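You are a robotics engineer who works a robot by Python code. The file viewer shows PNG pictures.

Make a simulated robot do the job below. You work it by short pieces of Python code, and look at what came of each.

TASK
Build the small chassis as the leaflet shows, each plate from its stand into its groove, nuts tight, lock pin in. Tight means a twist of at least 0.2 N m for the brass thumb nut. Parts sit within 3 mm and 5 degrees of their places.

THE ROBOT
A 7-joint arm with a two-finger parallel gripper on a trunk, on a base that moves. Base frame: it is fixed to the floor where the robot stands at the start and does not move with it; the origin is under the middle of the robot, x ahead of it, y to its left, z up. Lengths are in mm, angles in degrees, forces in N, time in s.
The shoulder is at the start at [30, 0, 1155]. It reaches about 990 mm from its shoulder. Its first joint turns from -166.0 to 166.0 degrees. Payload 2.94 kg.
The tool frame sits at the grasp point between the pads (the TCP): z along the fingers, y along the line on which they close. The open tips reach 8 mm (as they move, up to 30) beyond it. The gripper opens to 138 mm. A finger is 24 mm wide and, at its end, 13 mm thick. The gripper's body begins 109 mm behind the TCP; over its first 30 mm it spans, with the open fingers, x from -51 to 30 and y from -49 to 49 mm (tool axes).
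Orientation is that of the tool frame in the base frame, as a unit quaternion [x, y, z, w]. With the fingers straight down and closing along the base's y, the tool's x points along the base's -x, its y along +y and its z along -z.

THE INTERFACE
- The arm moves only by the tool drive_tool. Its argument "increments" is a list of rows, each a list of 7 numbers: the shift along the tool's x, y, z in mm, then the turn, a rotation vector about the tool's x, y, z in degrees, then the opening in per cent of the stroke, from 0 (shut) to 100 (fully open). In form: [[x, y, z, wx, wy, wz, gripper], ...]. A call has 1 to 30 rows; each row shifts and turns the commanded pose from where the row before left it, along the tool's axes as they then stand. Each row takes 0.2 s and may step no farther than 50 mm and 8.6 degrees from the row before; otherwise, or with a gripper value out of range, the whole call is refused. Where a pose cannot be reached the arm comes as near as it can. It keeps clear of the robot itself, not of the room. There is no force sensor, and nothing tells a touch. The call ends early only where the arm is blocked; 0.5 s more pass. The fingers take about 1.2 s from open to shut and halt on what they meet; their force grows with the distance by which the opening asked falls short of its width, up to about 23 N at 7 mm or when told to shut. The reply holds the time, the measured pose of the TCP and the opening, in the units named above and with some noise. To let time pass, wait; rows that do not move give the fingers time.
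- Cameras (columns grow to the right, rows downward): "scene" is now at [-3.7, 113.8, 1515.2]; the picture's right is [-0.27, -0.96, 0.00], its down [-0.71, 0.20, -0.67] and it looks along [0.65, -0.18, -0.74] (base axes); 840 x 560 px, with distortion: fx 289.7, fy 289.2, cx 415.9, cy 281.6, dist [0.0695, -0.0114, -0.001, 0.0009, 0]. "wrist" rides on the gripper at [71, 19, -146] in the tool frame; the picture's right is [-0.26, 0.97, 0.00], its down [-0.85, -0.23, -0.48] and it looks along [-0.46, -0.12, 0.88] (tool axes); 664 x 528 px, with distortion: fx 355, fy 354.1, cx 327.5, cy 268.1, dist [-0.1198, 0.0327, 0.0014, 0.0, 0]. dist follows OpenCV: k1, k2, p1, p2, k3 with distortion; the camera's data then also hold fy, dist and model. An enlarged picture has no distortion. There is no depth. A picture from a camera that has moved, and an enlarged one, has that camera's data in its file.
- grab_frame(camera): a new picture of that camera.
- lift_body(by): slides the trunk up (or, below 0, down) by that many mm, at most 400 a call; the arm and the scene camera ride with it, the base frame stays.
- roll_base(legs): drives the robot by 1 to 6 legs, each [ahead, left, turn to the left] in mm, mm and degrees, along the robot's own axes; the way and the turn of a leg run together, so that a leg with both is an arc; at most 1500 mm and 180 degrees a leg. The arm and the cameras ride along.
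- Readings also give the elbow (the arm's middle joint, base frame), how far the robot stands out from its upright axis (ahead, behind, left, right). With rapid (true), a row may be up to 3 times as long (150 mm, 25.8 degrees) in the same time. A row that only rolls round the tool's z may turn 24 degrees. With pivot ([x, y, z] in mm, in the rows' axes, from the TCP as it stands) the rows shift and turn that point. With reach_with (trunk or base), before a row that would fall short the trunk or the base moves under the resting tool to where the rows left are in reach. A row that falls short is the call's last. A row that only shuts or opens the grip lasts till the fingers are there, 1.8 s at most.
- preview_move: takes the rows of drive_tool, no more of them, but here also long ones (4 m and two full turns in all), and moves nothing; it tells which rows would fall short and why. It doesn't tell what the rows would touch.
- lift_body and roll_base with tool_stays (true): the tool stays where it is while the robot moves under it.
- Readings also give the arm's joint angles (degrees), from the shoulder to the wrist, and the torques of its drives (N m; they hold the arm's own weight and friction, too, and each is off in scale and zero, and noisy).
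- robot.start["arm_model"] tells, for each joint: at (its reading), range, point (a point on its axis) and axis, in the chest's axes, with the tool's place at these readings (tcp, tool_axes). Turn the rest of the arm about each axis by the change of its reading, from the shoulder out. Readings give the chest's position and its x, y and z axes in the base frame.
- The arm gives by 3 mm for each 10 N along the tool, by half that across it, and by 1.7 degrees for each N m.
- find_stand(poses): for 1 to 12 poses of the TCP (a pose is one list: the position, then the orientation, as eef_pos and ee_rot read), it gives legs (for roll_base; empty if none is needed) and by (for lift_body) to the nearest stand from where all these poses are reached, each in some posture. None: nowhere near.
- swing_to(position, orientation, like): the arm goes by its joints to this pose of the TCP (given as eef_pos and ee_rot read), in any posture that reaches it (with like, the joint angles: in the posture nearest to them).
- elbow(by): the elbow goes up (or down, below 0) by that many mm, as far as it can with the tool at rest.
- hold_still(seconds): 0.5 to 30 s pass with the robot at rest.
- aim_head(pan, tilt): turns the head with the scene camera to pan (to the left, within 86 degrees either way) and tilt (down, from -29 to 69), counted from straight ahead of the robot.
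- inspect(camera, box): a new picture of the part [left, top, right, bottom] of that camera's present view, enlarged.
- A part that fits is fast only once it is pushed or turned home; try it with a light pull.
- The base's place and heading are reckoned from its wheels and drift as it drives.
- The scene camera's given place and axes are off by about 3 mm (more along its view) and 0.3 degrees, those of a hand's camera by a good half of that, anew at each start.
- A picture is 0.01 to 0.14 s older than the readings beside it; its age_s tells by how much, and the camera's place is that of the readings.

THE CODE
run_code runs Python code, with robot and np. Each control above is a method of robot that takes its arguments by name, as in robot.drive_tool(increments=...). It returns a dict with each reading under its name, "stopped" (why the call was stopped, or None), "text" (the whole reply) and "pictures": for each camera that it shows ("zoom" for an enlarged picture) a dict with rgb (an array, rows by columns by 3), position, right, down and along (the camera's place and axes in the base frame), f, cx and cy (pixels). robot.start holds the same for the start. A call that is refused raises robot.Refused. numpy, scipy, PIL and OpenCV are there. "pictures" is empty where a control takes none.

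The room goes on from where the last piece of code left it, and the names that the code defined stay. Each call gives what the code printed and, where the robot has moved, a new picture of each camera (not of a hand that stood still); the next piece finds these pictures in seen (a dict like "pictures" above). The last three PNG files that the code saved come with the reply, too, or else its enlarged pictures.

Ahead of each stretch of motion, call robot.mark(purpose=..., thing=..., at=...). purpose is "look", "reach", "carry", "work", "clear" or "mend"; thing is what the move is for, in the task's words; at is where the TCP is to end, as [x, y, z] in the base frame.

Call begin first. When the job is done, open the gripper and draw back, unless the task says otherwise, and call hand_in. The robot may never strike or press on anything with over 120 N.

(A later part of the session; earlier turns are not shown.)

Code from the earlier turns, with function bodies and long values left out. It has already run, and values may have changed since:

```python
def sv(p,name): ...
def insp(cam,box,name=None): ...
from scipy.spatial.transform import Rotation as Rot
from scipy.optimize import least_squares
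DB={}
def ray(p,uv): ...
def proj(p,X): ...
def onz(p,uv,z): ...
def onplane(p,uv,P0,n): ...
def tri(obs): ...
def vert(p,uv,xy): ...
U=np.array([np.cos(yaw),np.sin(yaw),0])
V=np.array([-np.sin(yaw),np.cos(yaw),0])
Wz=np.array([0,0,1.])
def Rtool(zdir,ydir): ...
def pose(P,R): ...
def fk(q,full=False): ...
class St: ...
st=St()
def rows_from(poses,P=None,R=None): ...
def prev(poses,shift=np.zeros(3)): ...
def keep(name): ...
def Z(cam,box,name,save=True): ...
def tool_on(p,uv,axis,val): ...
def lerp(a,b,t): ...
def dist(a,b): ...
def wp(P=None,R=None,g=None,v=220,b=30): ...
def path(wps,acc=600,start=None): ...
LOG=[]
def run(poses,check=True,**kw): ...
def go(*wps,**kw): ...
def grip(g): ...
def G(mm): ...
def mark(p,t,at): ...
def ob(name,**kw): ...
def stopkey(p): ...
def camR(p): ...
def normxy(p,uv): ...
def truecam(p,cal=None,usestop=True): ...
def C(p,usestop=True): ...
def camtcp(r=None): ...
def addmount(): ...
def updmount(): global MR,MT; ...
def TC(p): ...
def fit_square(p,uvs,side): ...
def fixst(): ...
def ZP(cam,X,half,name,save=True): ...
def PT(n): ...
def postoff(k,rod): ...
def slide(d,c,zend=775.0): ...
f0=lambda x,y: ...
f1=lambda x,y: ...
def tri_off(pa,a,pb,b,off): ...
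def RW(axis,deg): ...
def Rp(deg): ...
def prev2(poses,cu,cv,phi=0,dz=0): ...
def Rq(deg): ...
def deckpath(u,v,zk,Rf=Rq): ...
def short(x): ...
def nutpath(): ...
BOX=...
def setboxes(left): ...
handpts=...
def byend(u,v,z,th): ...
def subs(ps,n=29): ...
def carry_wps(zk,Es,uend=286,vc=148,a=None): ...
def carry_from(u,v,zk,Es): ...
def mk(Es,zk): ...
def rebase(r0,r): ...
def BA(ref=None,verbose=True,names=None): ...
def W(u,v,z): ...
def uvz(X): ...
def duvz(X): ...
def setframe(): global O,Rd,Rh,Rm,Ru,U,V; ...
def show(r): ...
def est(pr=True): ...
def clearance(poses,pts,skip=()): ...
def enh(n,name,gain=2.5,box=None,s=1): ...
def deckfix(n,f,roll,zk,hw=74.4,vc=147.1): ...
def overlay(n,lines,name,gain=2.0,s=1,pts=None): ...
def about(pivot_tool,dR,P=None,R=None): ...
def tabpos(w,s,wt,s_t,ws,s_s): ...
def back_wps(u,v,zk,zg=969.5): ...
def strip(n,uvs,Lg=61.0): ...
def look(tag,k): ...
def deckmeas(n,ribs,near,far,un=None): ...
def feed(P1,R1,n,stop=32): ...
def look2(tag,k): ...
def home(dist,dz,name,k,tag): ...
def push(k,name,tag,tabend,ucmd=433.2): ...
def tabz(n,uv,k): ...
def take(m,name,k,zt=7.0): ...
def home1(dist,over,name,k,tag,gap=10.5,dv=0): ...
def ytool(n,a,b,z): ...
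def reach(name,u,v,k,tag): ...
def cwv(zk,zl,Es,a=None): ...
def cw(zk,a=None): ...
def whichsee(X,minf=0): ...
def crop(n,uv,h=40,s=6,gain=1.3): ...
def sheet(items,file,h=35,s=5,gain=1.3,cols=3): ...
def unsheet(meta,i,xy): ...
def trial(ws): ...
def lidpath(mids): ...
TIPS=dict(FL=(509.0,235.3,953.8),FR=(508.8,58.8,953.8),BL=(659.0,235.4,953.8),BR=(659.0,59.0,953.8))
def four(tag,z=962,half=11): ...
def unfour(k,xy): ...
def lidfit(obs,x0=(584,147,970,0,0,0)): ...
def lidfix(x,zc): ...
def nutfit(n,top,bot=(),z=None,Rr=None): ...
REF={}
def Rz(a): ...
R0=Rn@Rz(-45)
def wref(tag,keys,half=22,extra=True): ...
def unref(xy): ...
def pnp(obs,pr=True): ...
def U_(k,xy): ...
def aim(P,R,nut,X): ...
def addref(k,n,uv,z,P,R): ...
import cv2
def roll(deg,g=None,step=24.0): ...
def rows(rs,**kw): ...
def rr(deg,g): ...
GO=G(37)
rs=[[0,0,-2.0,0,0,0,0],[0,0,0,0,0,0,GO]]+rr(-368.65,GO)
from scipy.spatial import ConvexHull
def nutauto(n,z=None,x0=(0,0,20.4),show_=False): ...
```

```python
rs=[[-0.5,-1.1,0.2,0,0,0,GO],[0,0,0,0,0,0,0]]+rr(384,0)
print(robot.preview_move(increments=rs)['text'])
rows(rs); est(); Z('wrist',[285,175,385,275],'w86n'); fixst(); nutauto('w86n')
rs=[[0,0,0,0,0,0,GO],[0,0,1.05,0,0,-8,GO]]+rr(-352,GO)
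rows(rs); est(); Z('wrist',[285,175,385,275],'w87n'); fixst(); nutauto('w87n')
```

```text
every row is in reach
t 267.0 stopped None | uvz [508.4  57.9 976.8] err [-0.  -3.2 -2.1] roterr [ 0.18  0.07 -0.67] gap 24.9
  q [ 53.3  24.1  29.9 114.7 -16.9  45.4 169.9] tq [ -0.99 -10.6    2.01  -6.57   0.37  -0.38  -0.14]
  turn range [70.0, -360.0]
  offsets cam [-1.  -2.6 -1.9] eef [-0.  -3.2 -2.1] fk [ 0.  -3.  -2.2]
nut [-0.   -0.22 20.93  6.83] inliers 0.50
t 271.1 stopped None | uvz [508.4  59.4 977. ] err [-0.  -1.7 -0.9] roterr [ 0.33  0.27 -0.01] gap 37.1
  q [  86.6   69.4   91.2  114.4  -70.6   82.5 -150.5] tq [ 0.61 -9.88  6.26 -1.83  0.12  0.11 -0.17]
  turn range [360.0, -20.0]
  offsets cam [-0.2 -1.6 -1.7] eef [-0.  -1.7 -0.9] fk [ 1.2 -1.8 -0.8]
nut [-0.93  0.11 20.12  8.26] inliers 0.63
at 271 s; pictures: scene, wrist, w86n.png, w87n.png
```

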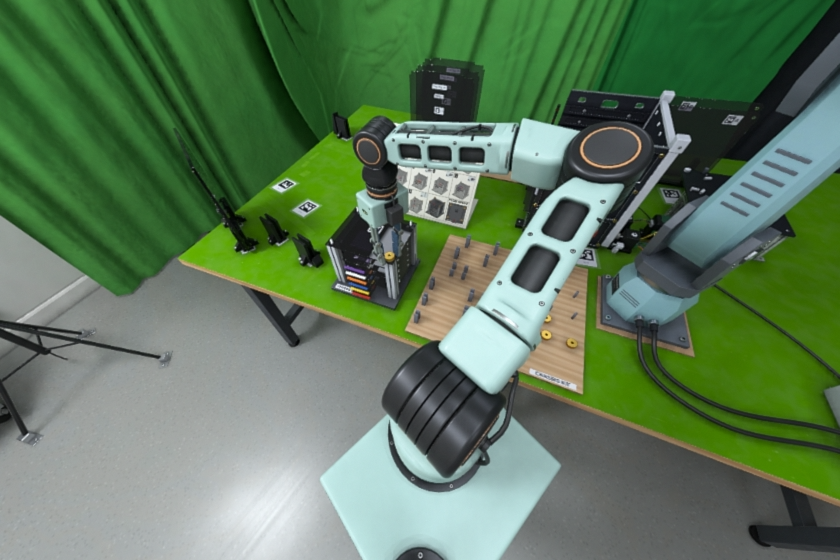

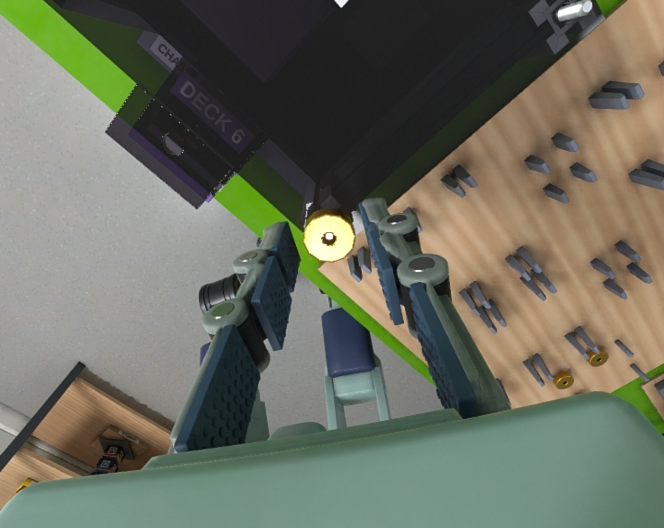

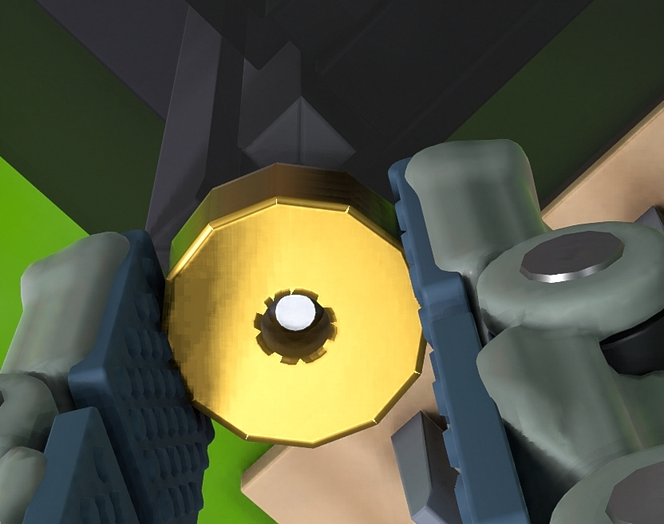

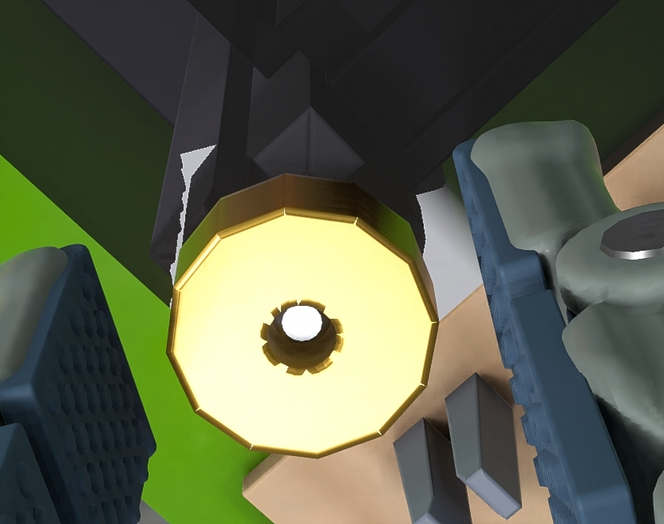

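```python
def tipdepth(n,hole,tip,zn=20.4):
    p=TC(n); h=onz(p,hole,zn); s=least_squares(lambda z:(onz(p,tip,z[0])-h)[:2],[zn]); print(n,'tip below nut top %.2f'%(s.x[0]-zn),s.fun.round(2)); return s.x[0]-zn
tipdepth('w82n',(298,336),(297,316)); tipdepth('w85n',(288,335),(288,319)); tipdepth('w86n',(295,326),(295,312)); tipdepth('w87n',(302,337),(302,323))
def stroke(tag,deg=360,pre=None):
    rows(([list(pre)+[0,0,0,GO]] if pre is not None else [])+[[0,0,0,0,0,0,0]]+rr(deg,0)); est(); Z('wrist',[285,175,385,275],'w%sn'%tag); fixst()
def back(deg=360,dz=1.0):
    rows([[0,0,0,0,0,0,GO],[0,0,dz,0,0,-8,GO]]+rr(-(deg-8),GO))
stroke('88'); back(); stroke('89')
```

```text
w82n tip below nut top 5.03 [ 0.03 -0.09]
w85n tip below nut top 4.00 [ 0.   -0.01]
w86n tip below nut top 3.52 [ 0. -0.]
w87n tip below nut top 3.49 [-0.    0.01]
t 275.3 stopped None | uvz [509.6  58.4 974.9] err [ 1.1 -2.7 -3. ] roterr [ 0.48 -0.04 -0.58] gap 24.7
  q [ 50.   23.4  25.7 114.8 -14.3  44.5 167.6] tq [-0.21 -9.93  0.99 -4.99  0.44  1.08 -0.27]
  turn range [70.0, -360.0]
  offsets cam [-0.4 -1.2 -3.5] eef [ 1.1 -2.7 -3. ] fk [ 1.3 -1.9 -2.5]
t 279.4 stopped None | uvz [508.5  59.7 976. ] err [ 0.  -1.4 -0.9] roterr [ 0.33  0.02 -0.01] gap 37.2
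  q [  86.5   67.8   90.   114.7  -69.7   80.9 -150.7] tq [ 0.71 -9.55  6.19 -2.53  0.2   0.18 -0.13]
  turn range [360.0, -20.0]
t 283.5 stopped None | uvz [509.2  57.9 974.8] err [ 0.8 -3.2 -2.1] roterr [ 0.59  0.02 -0.58] gap 24.9
  q [ 49.6  23.3  25.  114.9 -13.8  44.3 167. ] tq [ -0.5  -10.22   1.    -5.13   0.43   0.91  -0.14]
  turn range [70.0, -360.0]
  offsets cam [ 0.  -2.2 -3.3] eef [ 0.8 -3.2 -2.1] fk [ 1.8 -3.  -2.1]
at 283 s; pictures: scene, wrist, w88n.png, w89n.png
```

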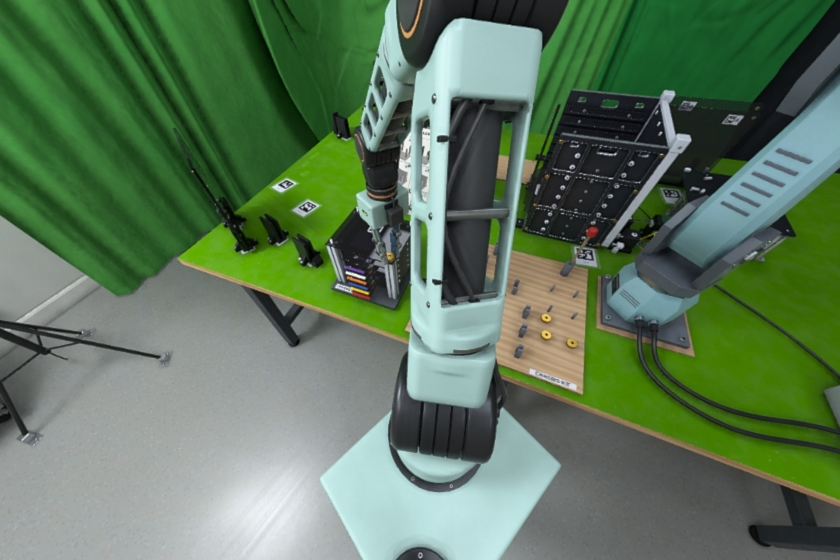

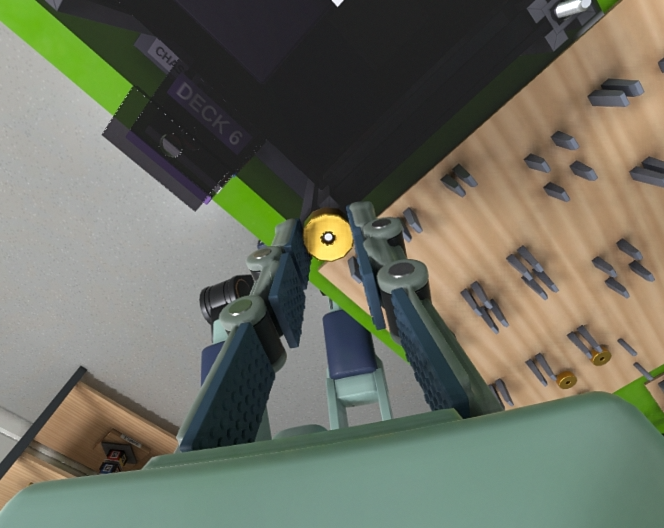

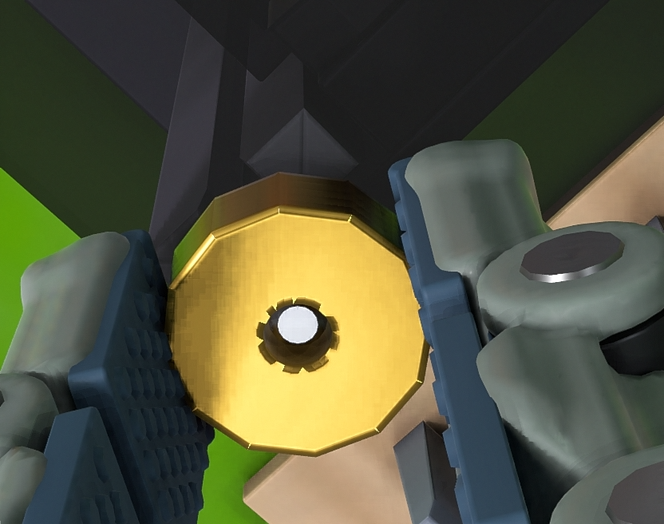

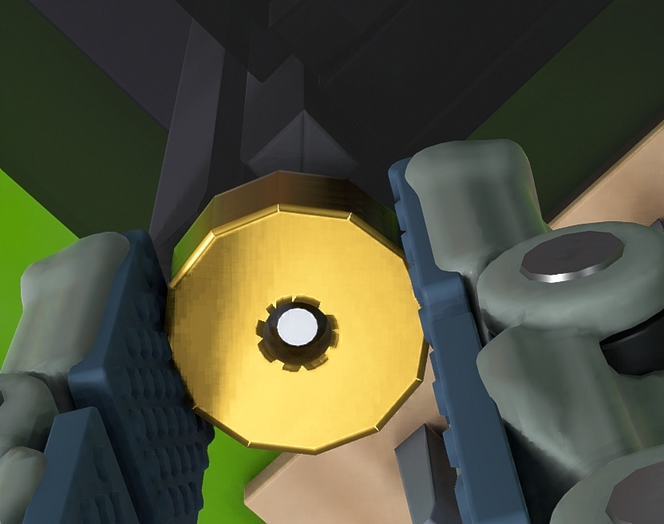

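```python
back(dz=1.3); ZP('scene',W(509,59,950),14,'s90a'); stroke('90')
```

```text
t 287.6 stopped None | uvz [508.9  59.3 974.7] err [ 0.5 -1.8 -0.9] roterr [ 0.18  0.07 -0.01] gap 37.2
  q [  86.4   66.9   89.3  114.6  -69.1   80.2 -150.9] tq [ 0.29 -9.15  6.02 -2.75  0.2  -0.02 -0.27]
  turn range [360.0, -20.0]
t 291.7 stopped None | uvz [509.6  58.9 973.1] err [ 1.1 -2.2 -2.5] roterr [ 0.33  0.02 -0.17] gap 26.4
  q [ 47.5  23.2  22.6 114.8 -12.6  44.2 165.6] tq [ 0.12 -9.84  0.45 -5.33  0.23  0.52 -0.21]
  turn range [70.0, -360.0]
  offsets cam [ 0.4 -2.3 -1.2] eef [ 1.1 -2.2 -2.5] fk [ 1.1 -2.9 -1.5]
at 292 s; pictures: scene, wrist, s90a.png, w90n.png
```

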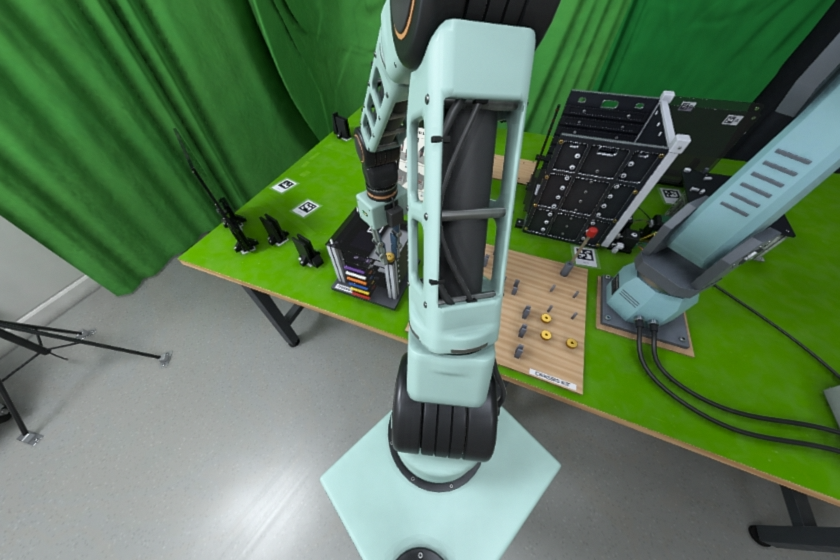

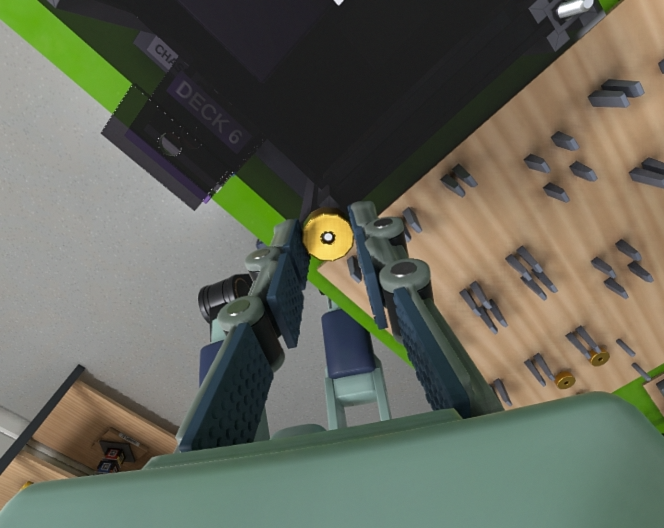

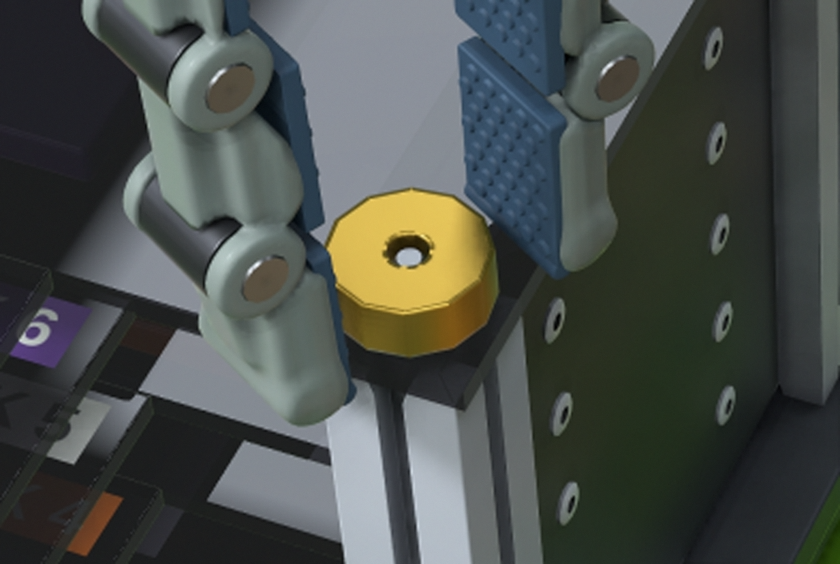

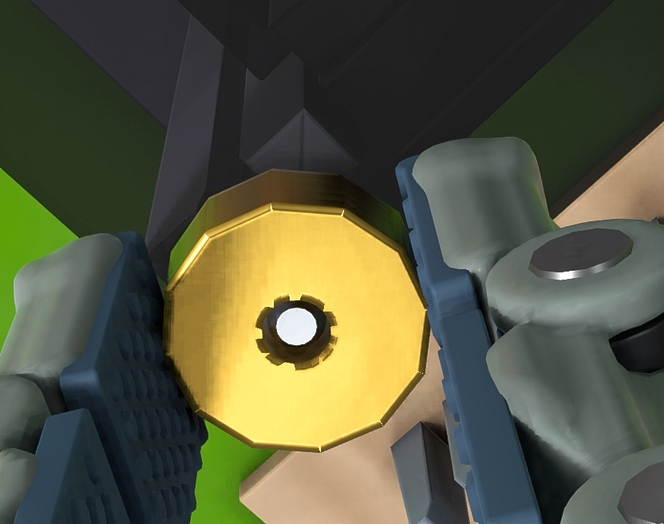

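```python
def tq(n=12):
    T=[]
    for i in range(n):
        r=robot.grab_frame(camera='wrist')
        T.append(r['joint torques'])
    T=np.array(T); return T.mean(0),T.std(0),r
try:
    m_,s_,r=tq(); print(m_.round(2),s_.round(2),r['t'])
except Exception as e: print('no torques',e, robot.grab_frame(camera='wrist').keys())
print([ (l[0],l[6][6],l[7]) for l in LOG[-16:]])
```

```text
no torques 'joint torques' dict_keys(['stopped', 'text', 'taken', 'pictures'])
[(246.8, np.float64(-0.15), 26.3), (250.9, np.float64(-0.23), 25.1), (252.1, np.float64(-0.14), 25.1), (252.6, np.float64(-0.18), 25.1), (253.5, np.float64(-0.24), 25.1), (254.2, np.float64(-0.15), 25.1), (254.8, np.float64(-0.11), 25.1), (257.5, np.float64(-0.1), 25.1), (262.5, np.float64(-0.13), 37.4), (267.0, np.float64(-0.14), 24.9), (271.1, np.float64(-0.17), 37.1), (275.3, np.float64(-0.27), 24.7), (279.4, np.float64(-0.13), 37.2), (283.5, np.float64(-0.14), 24.9), (287.6, np.float64(-0.27), 37.2), (291.7, np.float64(-0.21), 26.4)]
at 292 s; pictures: none, as the robot has not moved
```

```python
for i in range(3):
    r=rows([[0,0,0,0,0,4,0]]); Z('wrist',[285,175,385,275],'w91%d'%i); fixst(); nutauto('w91%d'%i)
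    if r['joint torques'][6]>0.2: break
```

```text
t 292.1 stopped None | uvz [509.5  58.7 973. ] err [ 1.  -2.4 -2.6] roterr [ 0.33  0.02 -0.08] gap 26.4
  q [ 46.7  23.1  21.6 114.8 -11.9  44.1 168.8] tq [-0.26 -9.91  0.38 -5.44  0.3   0.26 -0.14]
  turn range [70.0, -360.0]
nut [-0.17 -0.24 20.43  1.16] inliers 0.52
t 292.6 stopped None | uvz [509.6  59.1 973. ] err [ 1.1 -2.  -2.6] roterr [0.28 0.12 0.01] gap 25.4
  q [ 43.3  22.7  17.6 114.7  -9.6  44.  170.9] tq [ -0.94 -10.74   0.9   -5.95   0.51   0.3   -0.29]
  turn range [60.0, -360.0]
nut [-0.54 -0.14 20.44 26.96] inliers 0.53
t 293.6 stopped None | uvz [509.7  59.2 973. ] err [ 1.3 -1.9 -2.6] roterr [0.35 0.27 0.06] gap 25.5
  q [ 38.6  22.3  12.  114.6  -6.4  43.7 171.8] tq [  0.31 -10.85   0.31  -5.97   0.3   -0.05   0.05]
  turn range [60.0, -360.0]
nut [-0.76 -0.21 20.77 23.34] inliers 0.51
at 294 s; pictures: scene, wrist, w910.png, w911.png, w912.png
```

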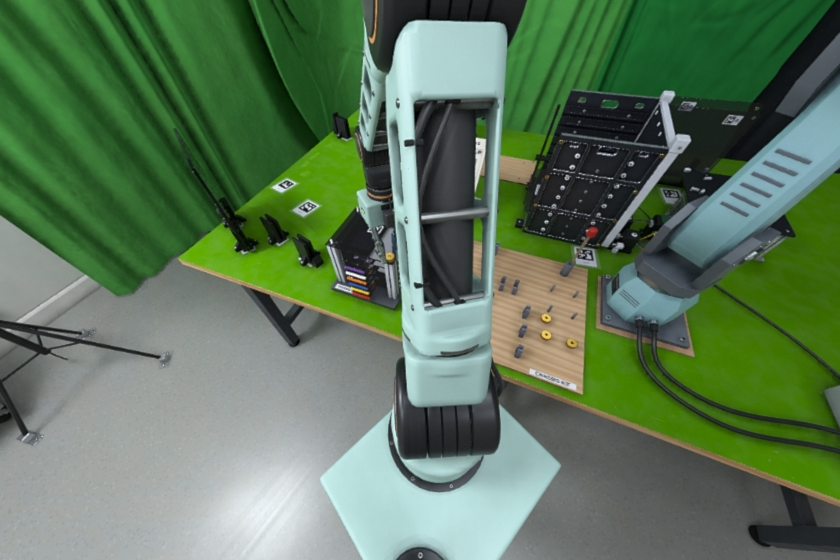

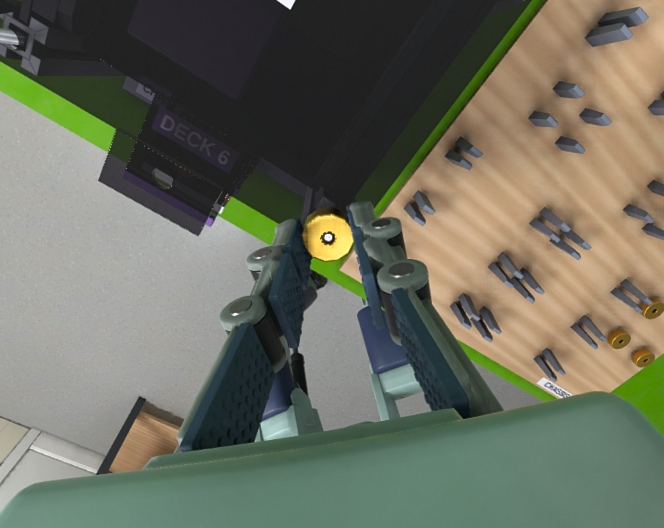

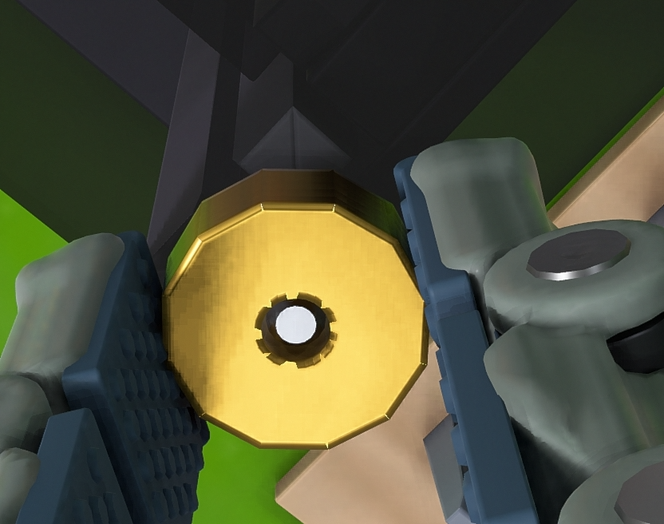

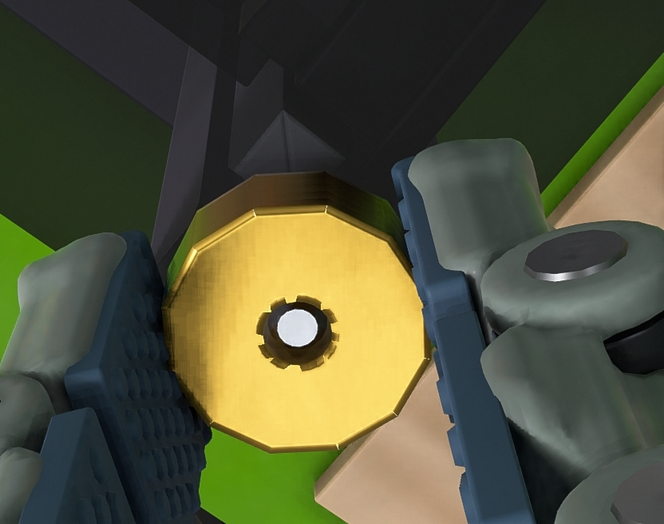

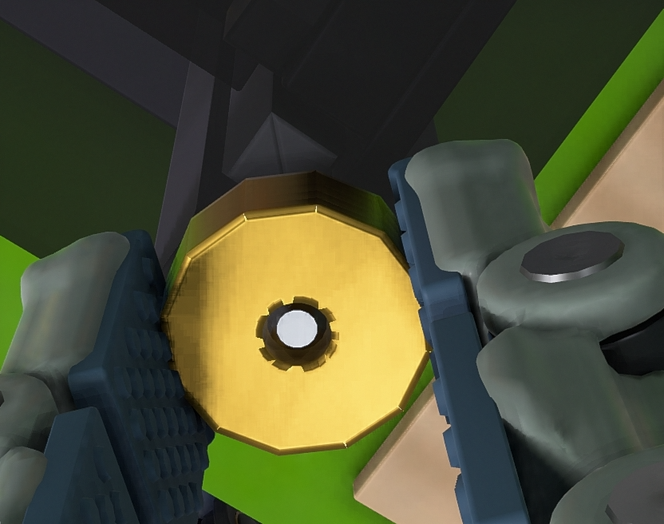

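```python
r=rows([[0,0,0,0,0,3,0]]); Z('wrist',[285,175,385,275],'w913'); fixst(); nutauto('w913')
ZP('scene',W(560,-410,778),36,'s91b'); fixst()
```

```text
t 294.4 stopped None | uvz [509.7  59.3 973. ] err [ 1.3 -1.8 -2.6] roterr [0.28 0.12 0.6 ] gap 25.5
  q [ 33.5  21.9   6.1 114.7  -3.3  43.5 171.8] tq [ -0.59 -10.4    0.52  -6.73   0.93   0.03   0.38]
  turn range [50.0, -360.0]
nut [-0.95 -0.21 20.9  21.14] inliers 0.52
at 294 s; pictures: scene, wrist, w913.png, s91b.png
```

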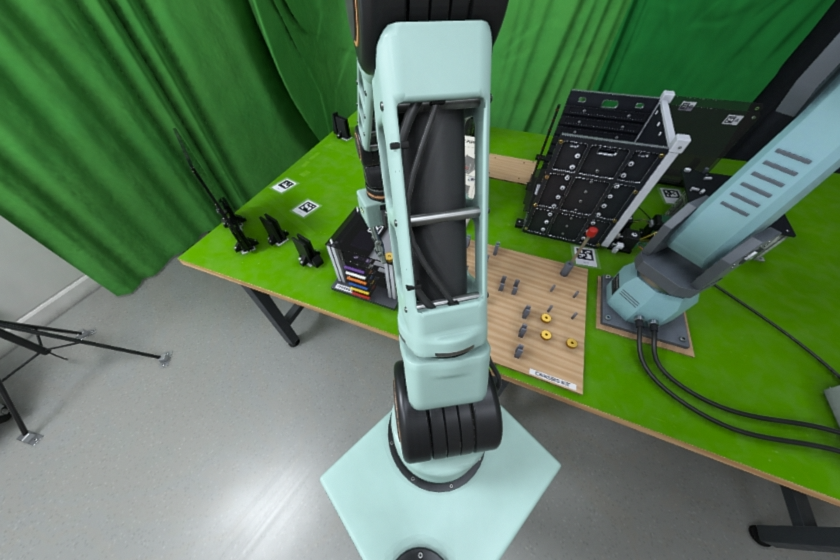

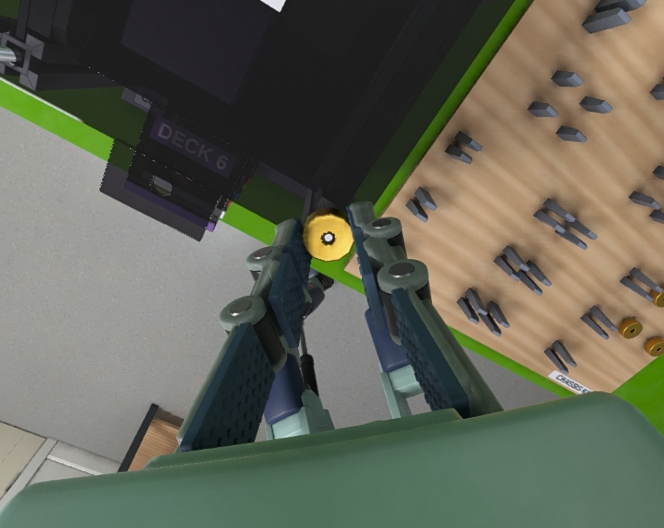

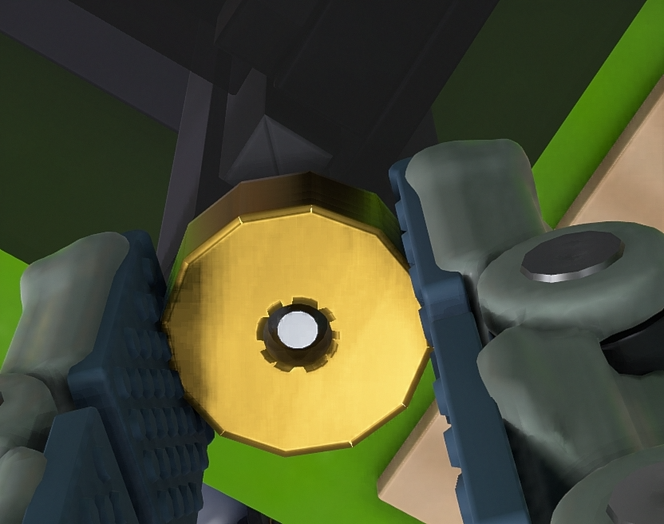

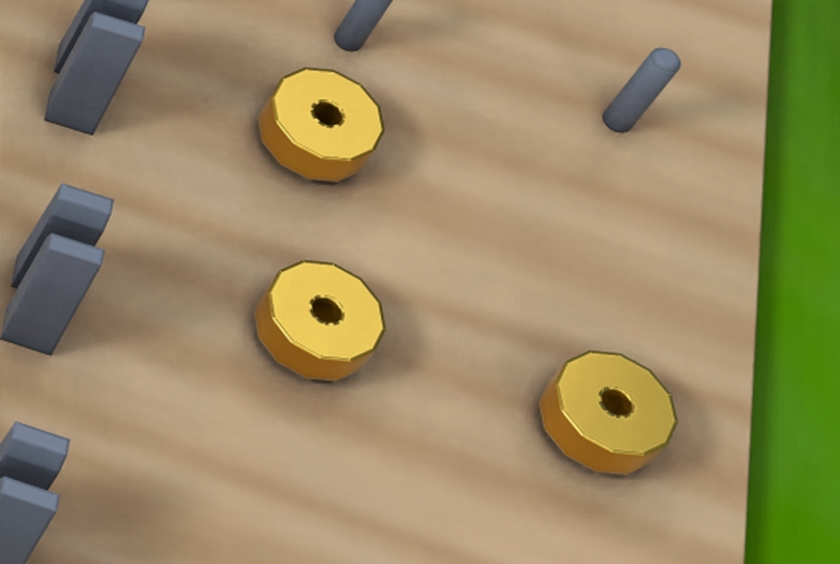

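```python
def RT(th): return R0@Rz(th)
th_now=232-368.65+384+15; print(th_now,np.degrees(Rot.from_matrix(RT(th_now).T@st.R).as_rotvec()).round(1))
BOX['chassis']=([495,45,760],[673,249,956]); BOX['bench']=([600,-800,760],[900,-528,1500])
BOX['clipsR']=([440,-335,760],[640,-150,817])
for nm,(u_,v_) in dict(pegA=(628,-388),pegB=(628,-453)).items(): BOX[nm]=([u_-4,v_-4,760],[u_+4,v_+4,800])
def tonut(u,v,th0,th1,z=807.5):
    a=uvz(st.P); f=lambda s:RT(th0+(th1-th0)*s)
    return path([wp(W(a[0],a[1],1003),v=110,b=12),wp(W(a[0]*.6+u*.4,min(a[1],60)-110,1030),f(0.4),G(39),b=70),wp(W(u,v+10,905),f(0.95),b=50),wp(W(u,v,860),f(1),v=160,b=15),wp(W(u,v,z),v=110)],start=(st.P,st.R,GO))
ps=tonut(595.5,-381,th_now,128); print(len(ps),clearance(ps[3:],handpts)); t=prev(subs(ps)); print(t); assert 'every' in t
mark('clear','thumb nut',W(509,59,1003))
rows([[0,0,0,0,0,0,GO]])
Z('wrist',[285,175,385,275],'w92n',False); fixst(); nutauto('w92n')
mark('reach','thumb nut',W(595.5,-382.4,803))
run(ps); est(); Z('wrist',[280,175,380,275],'w93n'); fixst(); xn=nutauto('w93n',x0=(0,0,23))
ZP('scene',W(570,147,930),52,'s93c',False); fixst(); enh('s93c','s93c.png',1.6)
```

```text
262.35 [-0.3 -0.1 -0. ]
22 {'chassis': (27.3, 0), 'table': (14.5, 18), 'clipsR': (21.0, 18), 'pegA': (17.2, 17)}
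every row is in reach
t 295.7 stopped None | uvz [509.4  61.  973.2] err [ 0.9 -0.1 -2.4] roterr [ 0.28  0.12 -0.07] gap 36.5
  q [ 33.4  22.    6.  114.6  -3.2  43.6 172.4] tq [ 0.17 -9.73 -0.25 -5.92  0.13  0.12 -0.25]
  turn range [50.0, -360.0]
nut [-1.21  0.73 20.2  20.52] inliers 0.61
t 300.5 stopped None | uvz [ 594.3 -381.8  803.1] err [-1.2 -0.8 -4.4] roterr [ 0.47  0.2  -0.44] gap 37.7
  q [ 95.7  48.5  10.3 104.8 -15.7  28.4 -11. ] tq [ -0.25 -13.19   0.37  -3.48   0.11   0.05  -0.12]
  offsets cam [-2.2 -0.8 -5.6] eef [-1.2 -0.8 -4.4] fk [-0.9 -3.2 -4. ]
nut [-1.91  0.84 20.23 29.1 ] inliers 0.89
at 300 s; pictures: scene, wrist, w93n.png, s93c.png
```

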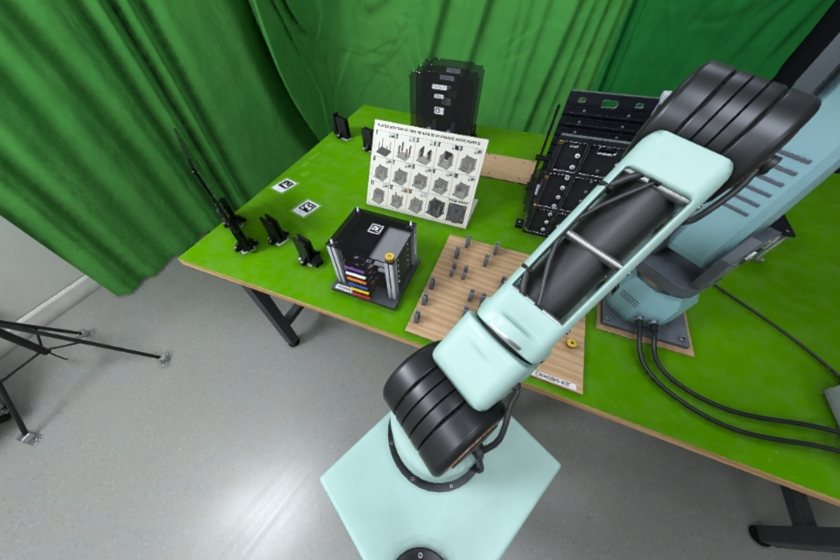

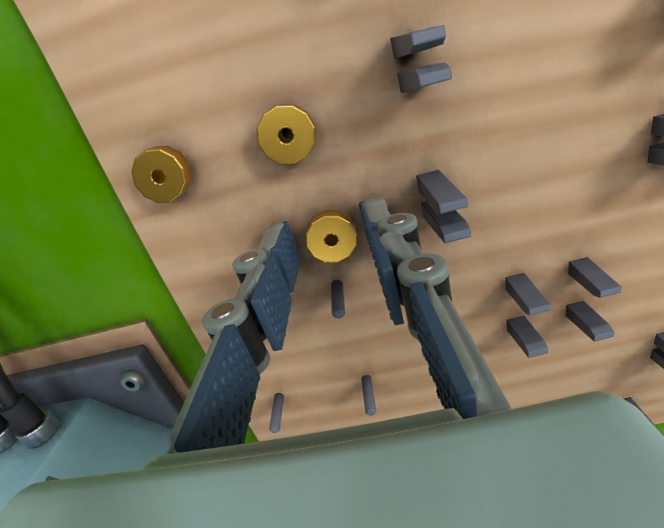

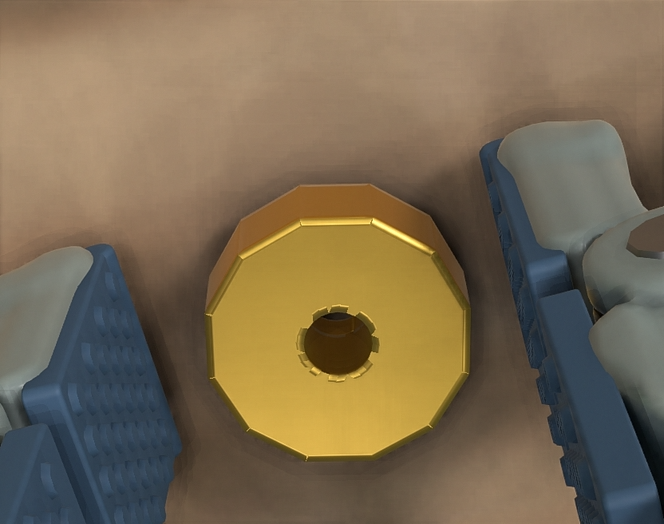

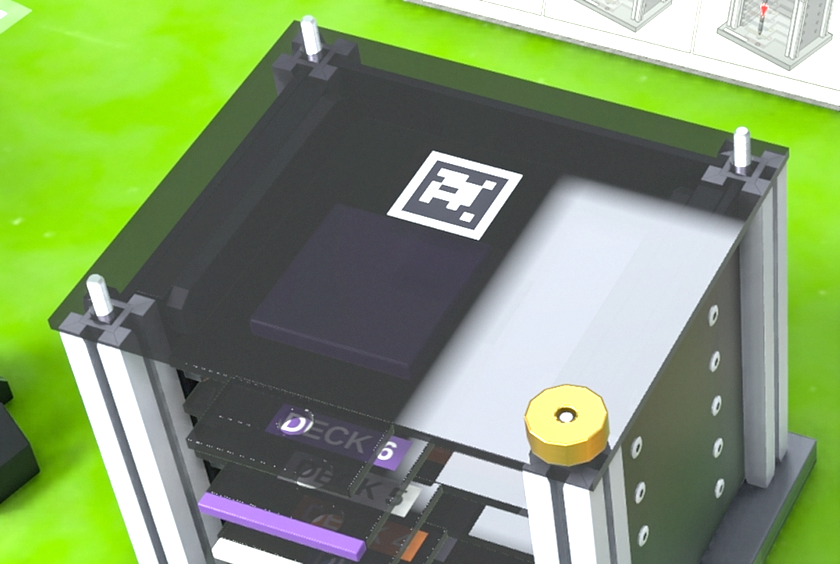

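```python
p=C('s93c',False)
for k,uv in dict(BL=(308,19),BR=(742,130),FL=(96,278)).items(): print(k,(uvz(onz(p,uv,953.8))-np.array(TIPS[k])).round(1))
Z('scene',[400,190,470,235],'s93l'); fixst()
def torod(k,th0,th1,Pg,zc=995.0,off=(0,2,0)):
    a=uvz(Pg); u,v,_=TIPS[k]; u+=off[0]; v+=off[1]; f=lambda s:RT(th0+(th1-th0)*s)
    mid=np.array([a[0],a[1]])*0.45+np.array([u,v])*0.55; mid[1]=min(mid[1],-70)
    return path([wp(W(a[0],a[1],860),v=130,b=25),wp(W(a[0]*.8+u*.2,a[1]+90,960),f(0.25),b=60),wp(W(mid[0],mid[1],1045),f(0.55),b=60),wp(W(u,v,1040),f(0.97),b=25),wp(W(u,v,zc),f(1),v=80)],start=(Pg,st.R,0.))
Pg=st.P+st.R@np.array([xn[0]+0.4,xn[1]+0.1,xn[2]-20.4])
for th1 in(-100,-110,-120,-130):
    ps=torod('BL',128,th1,Pg); t=prev(subs(ps)); print(th1,len(ps),clearance(ps[3:],handpts),t[:120])
    ps2=subs(ps,12)+[(ps[-1][0]-20*Wz,RT(th1+a_),0.) for a_ in np.linspace(24,384,16)]; print('   with stroke:',prev(ps2)[:160])
```

```text
BL [0.2 0.4 0. ]
BR [1.1 0.9 0. ]
FL [0.5 0.3 0. ]
-100 34 {'chassis': (9.0, 30), 'clipsR': (36.7, 0)} every row is in reach
   with stroke: every row is in reach
-110 35 {'chassis': (9.0, 31), 'clipsR': (36.3, 0)} every row is in reach
   with stroke: every row is in reach
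-120 36 {'chassis': (9.0, 32), 'clipsR': (35.9, 0)} would fall short: row 28, 29 (row 28: joint 7 at its end (1 is at the shoulder); short by 31.0 mm and 7.0 degrees; anoth
   with stroke: would fall short: row 12, 28 (row 12: joint 7 at its end (1 is at the shoulder); short by 44.0 mm and 10.0 degrees; another posture of the arm reaches the last 
-130 37 {'chassis': (9.0, 33), 'clipsR': (35.5, 0)} would fall short: row 27, 28, 29 (row 27: joint 7 at its end (1 is at the shoulder); short by 23.0 mm and 8.0 degrees; a
   with stroke: would fall short: row 11, 12, 13 (row 11: joint 7 at its end (1 is at the shoulder); short by 22.0 mm and 8.0 degrees; another posture of the arm reaches the la
at 300 s; pictures: scene, wrist, s93l.png
```

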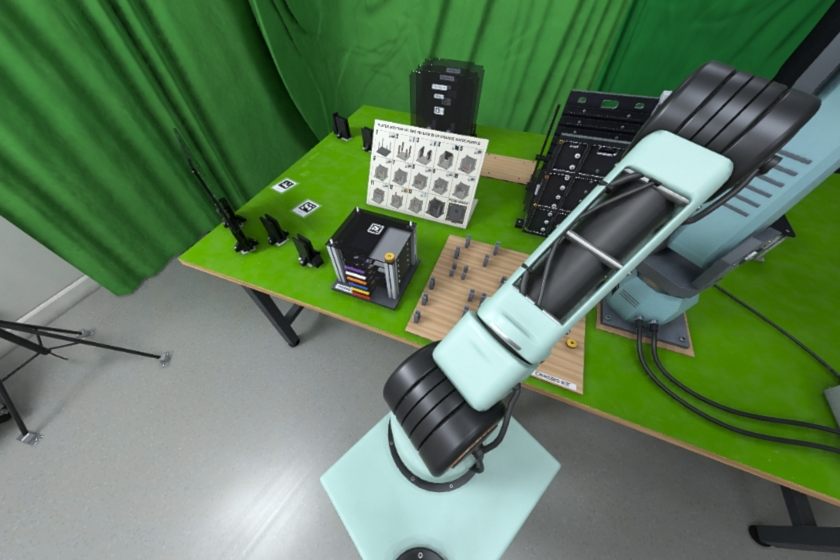

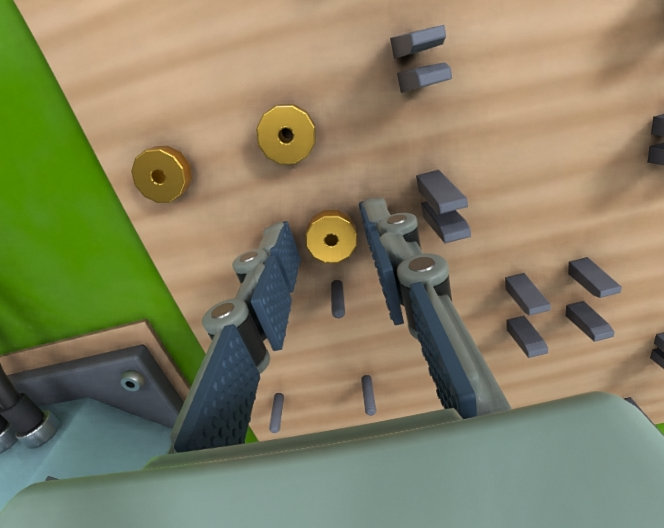

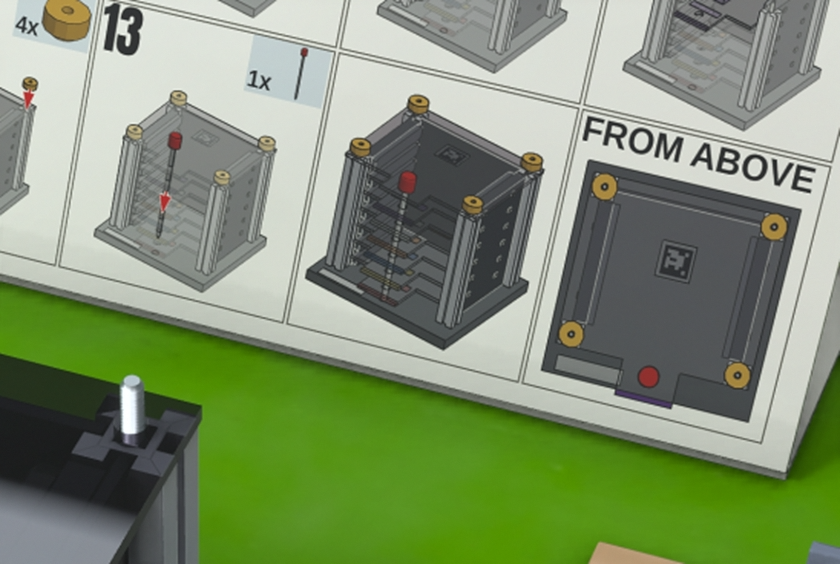

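```python
def torod(k,th0,th1,Pg,zc=997.0,off=(0,2,0)):
    a=uvz(Pg); u,v,_=TIPS[k]; u+=off[0]; v+=off[1]; f=lambda s:RT(th0+(th1-th0)*s)
    mid=np.array([a[0],a[1]])*0.45+np.array([u,v])*0.55; mid[1]=min(mid[1],-70)
    return path([wp(W(a[0],a[1],845),v=170,b=20),wp(W(a[0]*.8+u*.2,a[1]+70,955),f(0.22),v=243,b=60),wp(W(mid[0],mid[1],1045),f(0.52),v=243,b=60),wp(W(u,v,1035),f(0.97),v=243,b=20),wp(W(u,v,zc),f(1),v=110)],start=(Pg,st.R,0.))
ps=torod('BL',128,-100,Pg); t=prev(subs(ps)); print(len(ps),clearance(ps[3:],handpts),t); assert 'every' in t
run([(Pg,st.R,G(34)),(Pg,st.R,0.)]+ps[:max(0,len(ps)-30)],check=False)
mark('carry','thumb nut',W(659,235.4,981))
run(ps[max(0,len(ps)-30):],check=False); est()
Z('wrist',[280,175,380,275],'w94n'); ZP('scene',W(659,235,965),18,'s94a'); fixst(); xn=nutauto('w94n')
```

```text
30 {'chassis': (11.0, 26), 'clipsR': (41.1, 0)} every row is in reach
t 301.1 stopped None | uvz [ 595.9 -383.2  803.3] err [-1.1 -3.1 -4.4] roterr [ 0.47  0.2  -0.44] gap 25.9
  q [ 95.4  48.6  10.3 104.6 -15.7  28.6 -10.8] tq [  0.46 -12.87   0.54  -3.6    0.16   0.06  -0.22]
t 307.6 stopped None | uvz [660.8 235.7 994.8] err [ 1.8 -1.7 -2.2] roterr [ 0.47  0.05 -0.31] gap 25.9
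  q [  45.8   65.9   59.4   52.   -51.9   83.  -167. ] tq [ -0.11 -15.97   4.3   -4.64   0.22   0.16  -0.24]
  offsets cam [ 1.5 -0.6 -2.7] eef [ 1.8 -1.7 -2.2] fk [ 2.7 -2.7 -2.2]
nut [-5.45 -1.62 30.7  28.22] inliers 0.34
at 308 s; pictures: scene, wrist, w94n.png, s94a.png
```

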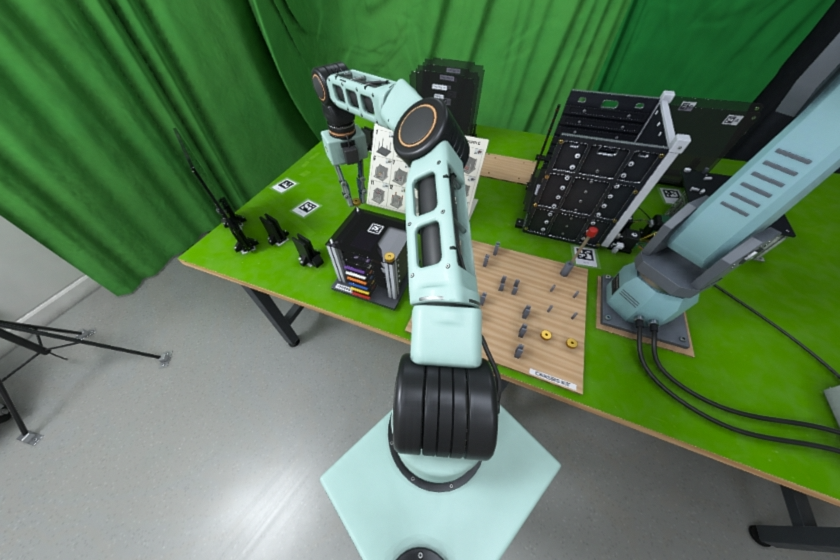

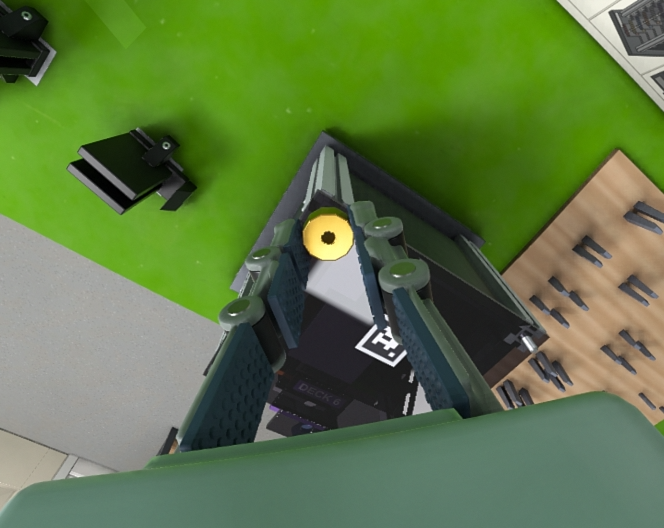

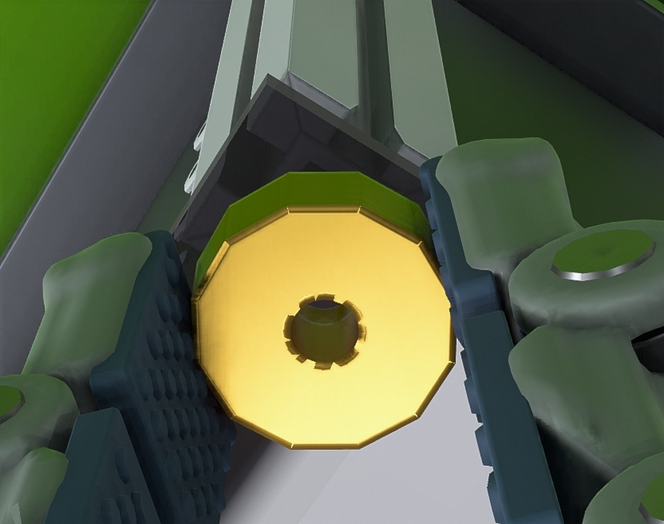

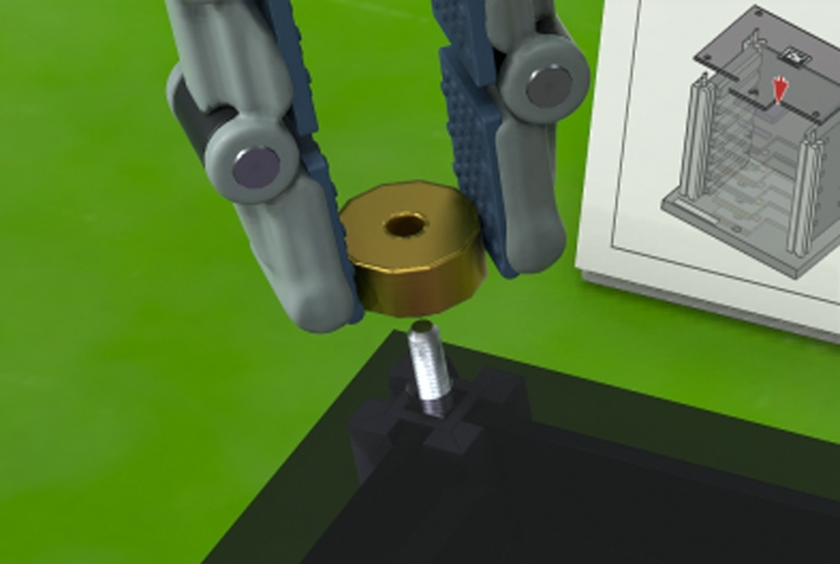

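```python
def reltri(views):
    "views: (picture, uv of the point, ref key, uv of the ref)"
    L=[]
    for n,uv,k,ruv in views:
        c=C(n,False); Xr=W(*REF[k]); off=np.array(ruv)-proj(c,Xr)[0]; s=((Xr-c['position'])@c['along'])/c['f']; L.append((c,np.array(uv)-off,s)); print(n,k,'offset mm',(off*s).round(1))
    s=least_squares(lambda x:np.concatenate([(proj(c,W(*x))[0]-uv)*s for c,uv,s in L]),REF[views[0][2]]+[0,0,15]); print('point',s.x.round(2),'res',s.fun.round(2)); return s.x
xn=nutfit('w94n',[(286,207),(360,207),(455,364),(420,422),(362,449),(291,449),(230,419),(194,299),(227,240)],[(287,172),(357,171),(230,204)],Rr=13.5)
print(onz(TC('w94n'),(324,332),xn[2]))
X=reltri([('s94a',(406,224),'tBL',(423,326)),('w94n',(324,332),'cBL',(270,84))]); print(X-TIPS['BL'])
print('scene alone, corner', uvz(onz(C('s94a',False),(393,330),941))-uvz(onz(C('s94a',False),(423,326),953.8)), REF['cBL']-REF['tBL'])
print('kin',uvz(est(False)+st.mR@xn[:3])-TIPS['BL'])
```

```text
nut x,y,ztop,ang,R,h [-0.82 -2.95 20.98 14.43 13.5  13.54] rms 13.26
[-0.247 -0.067 20.982]
s94a tBL offset mm [-0.1 -0.5]
w94n cBL offset mm [-1.1 -0.2]
point [660.77 236.1  974.63] res [-0.08  0.01  0.08 -0.  ]
[ 1.775  0.701 20.83 ]
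scene alone, corner [ 10.861  14.574 -12.8  ] [ 11.273  14.11  -12.8  ]
kin [-0.749  1.891 19.846]
at 308 s; pictures: none, as the robot has not moved
```

```python
REF['cBL']=np.array([670.1,249.7,941])
def upright():
    z=st.mR[:,2]; return Rot.from_rotvec(np.cross(z,-Wz)*0.7).as_matrix()
d=np.array(TIPS['BL'])+[0,0,14+1.5]-X
P1,R1=about([0,0,27],upright()); go(wp(P1+d[0]*U+d[1]*V+d[2]*Wz,R1,v=30)); est()
Z('wrist',[280,175,380,275],'w95n'); ZP('scene',W(659,235,965),18,'s95a'); fixst()
```

```text
2 rows
t 308.3 stopped None | uvz [659.3 235.  990.8] err [ 2.1 -1.9 -0.9] roterr [ 0.26 -0.11 -0.21] gap 25.9
  q [  45.9   65.8   59.1   53.1  -52.2   82.6 -166.4] tq [  0.51 -16.06   4.3   -4.86   0.22   0.21  -0.26]
  offsets cam [-0.4 -2.  -1.3] eef [ 2.1 -1.9 -0.9] fk [ 2.1 -3.7 -1.1]
at 308 s; pictures: scene, wrist, w95n.png, s95a.png
```

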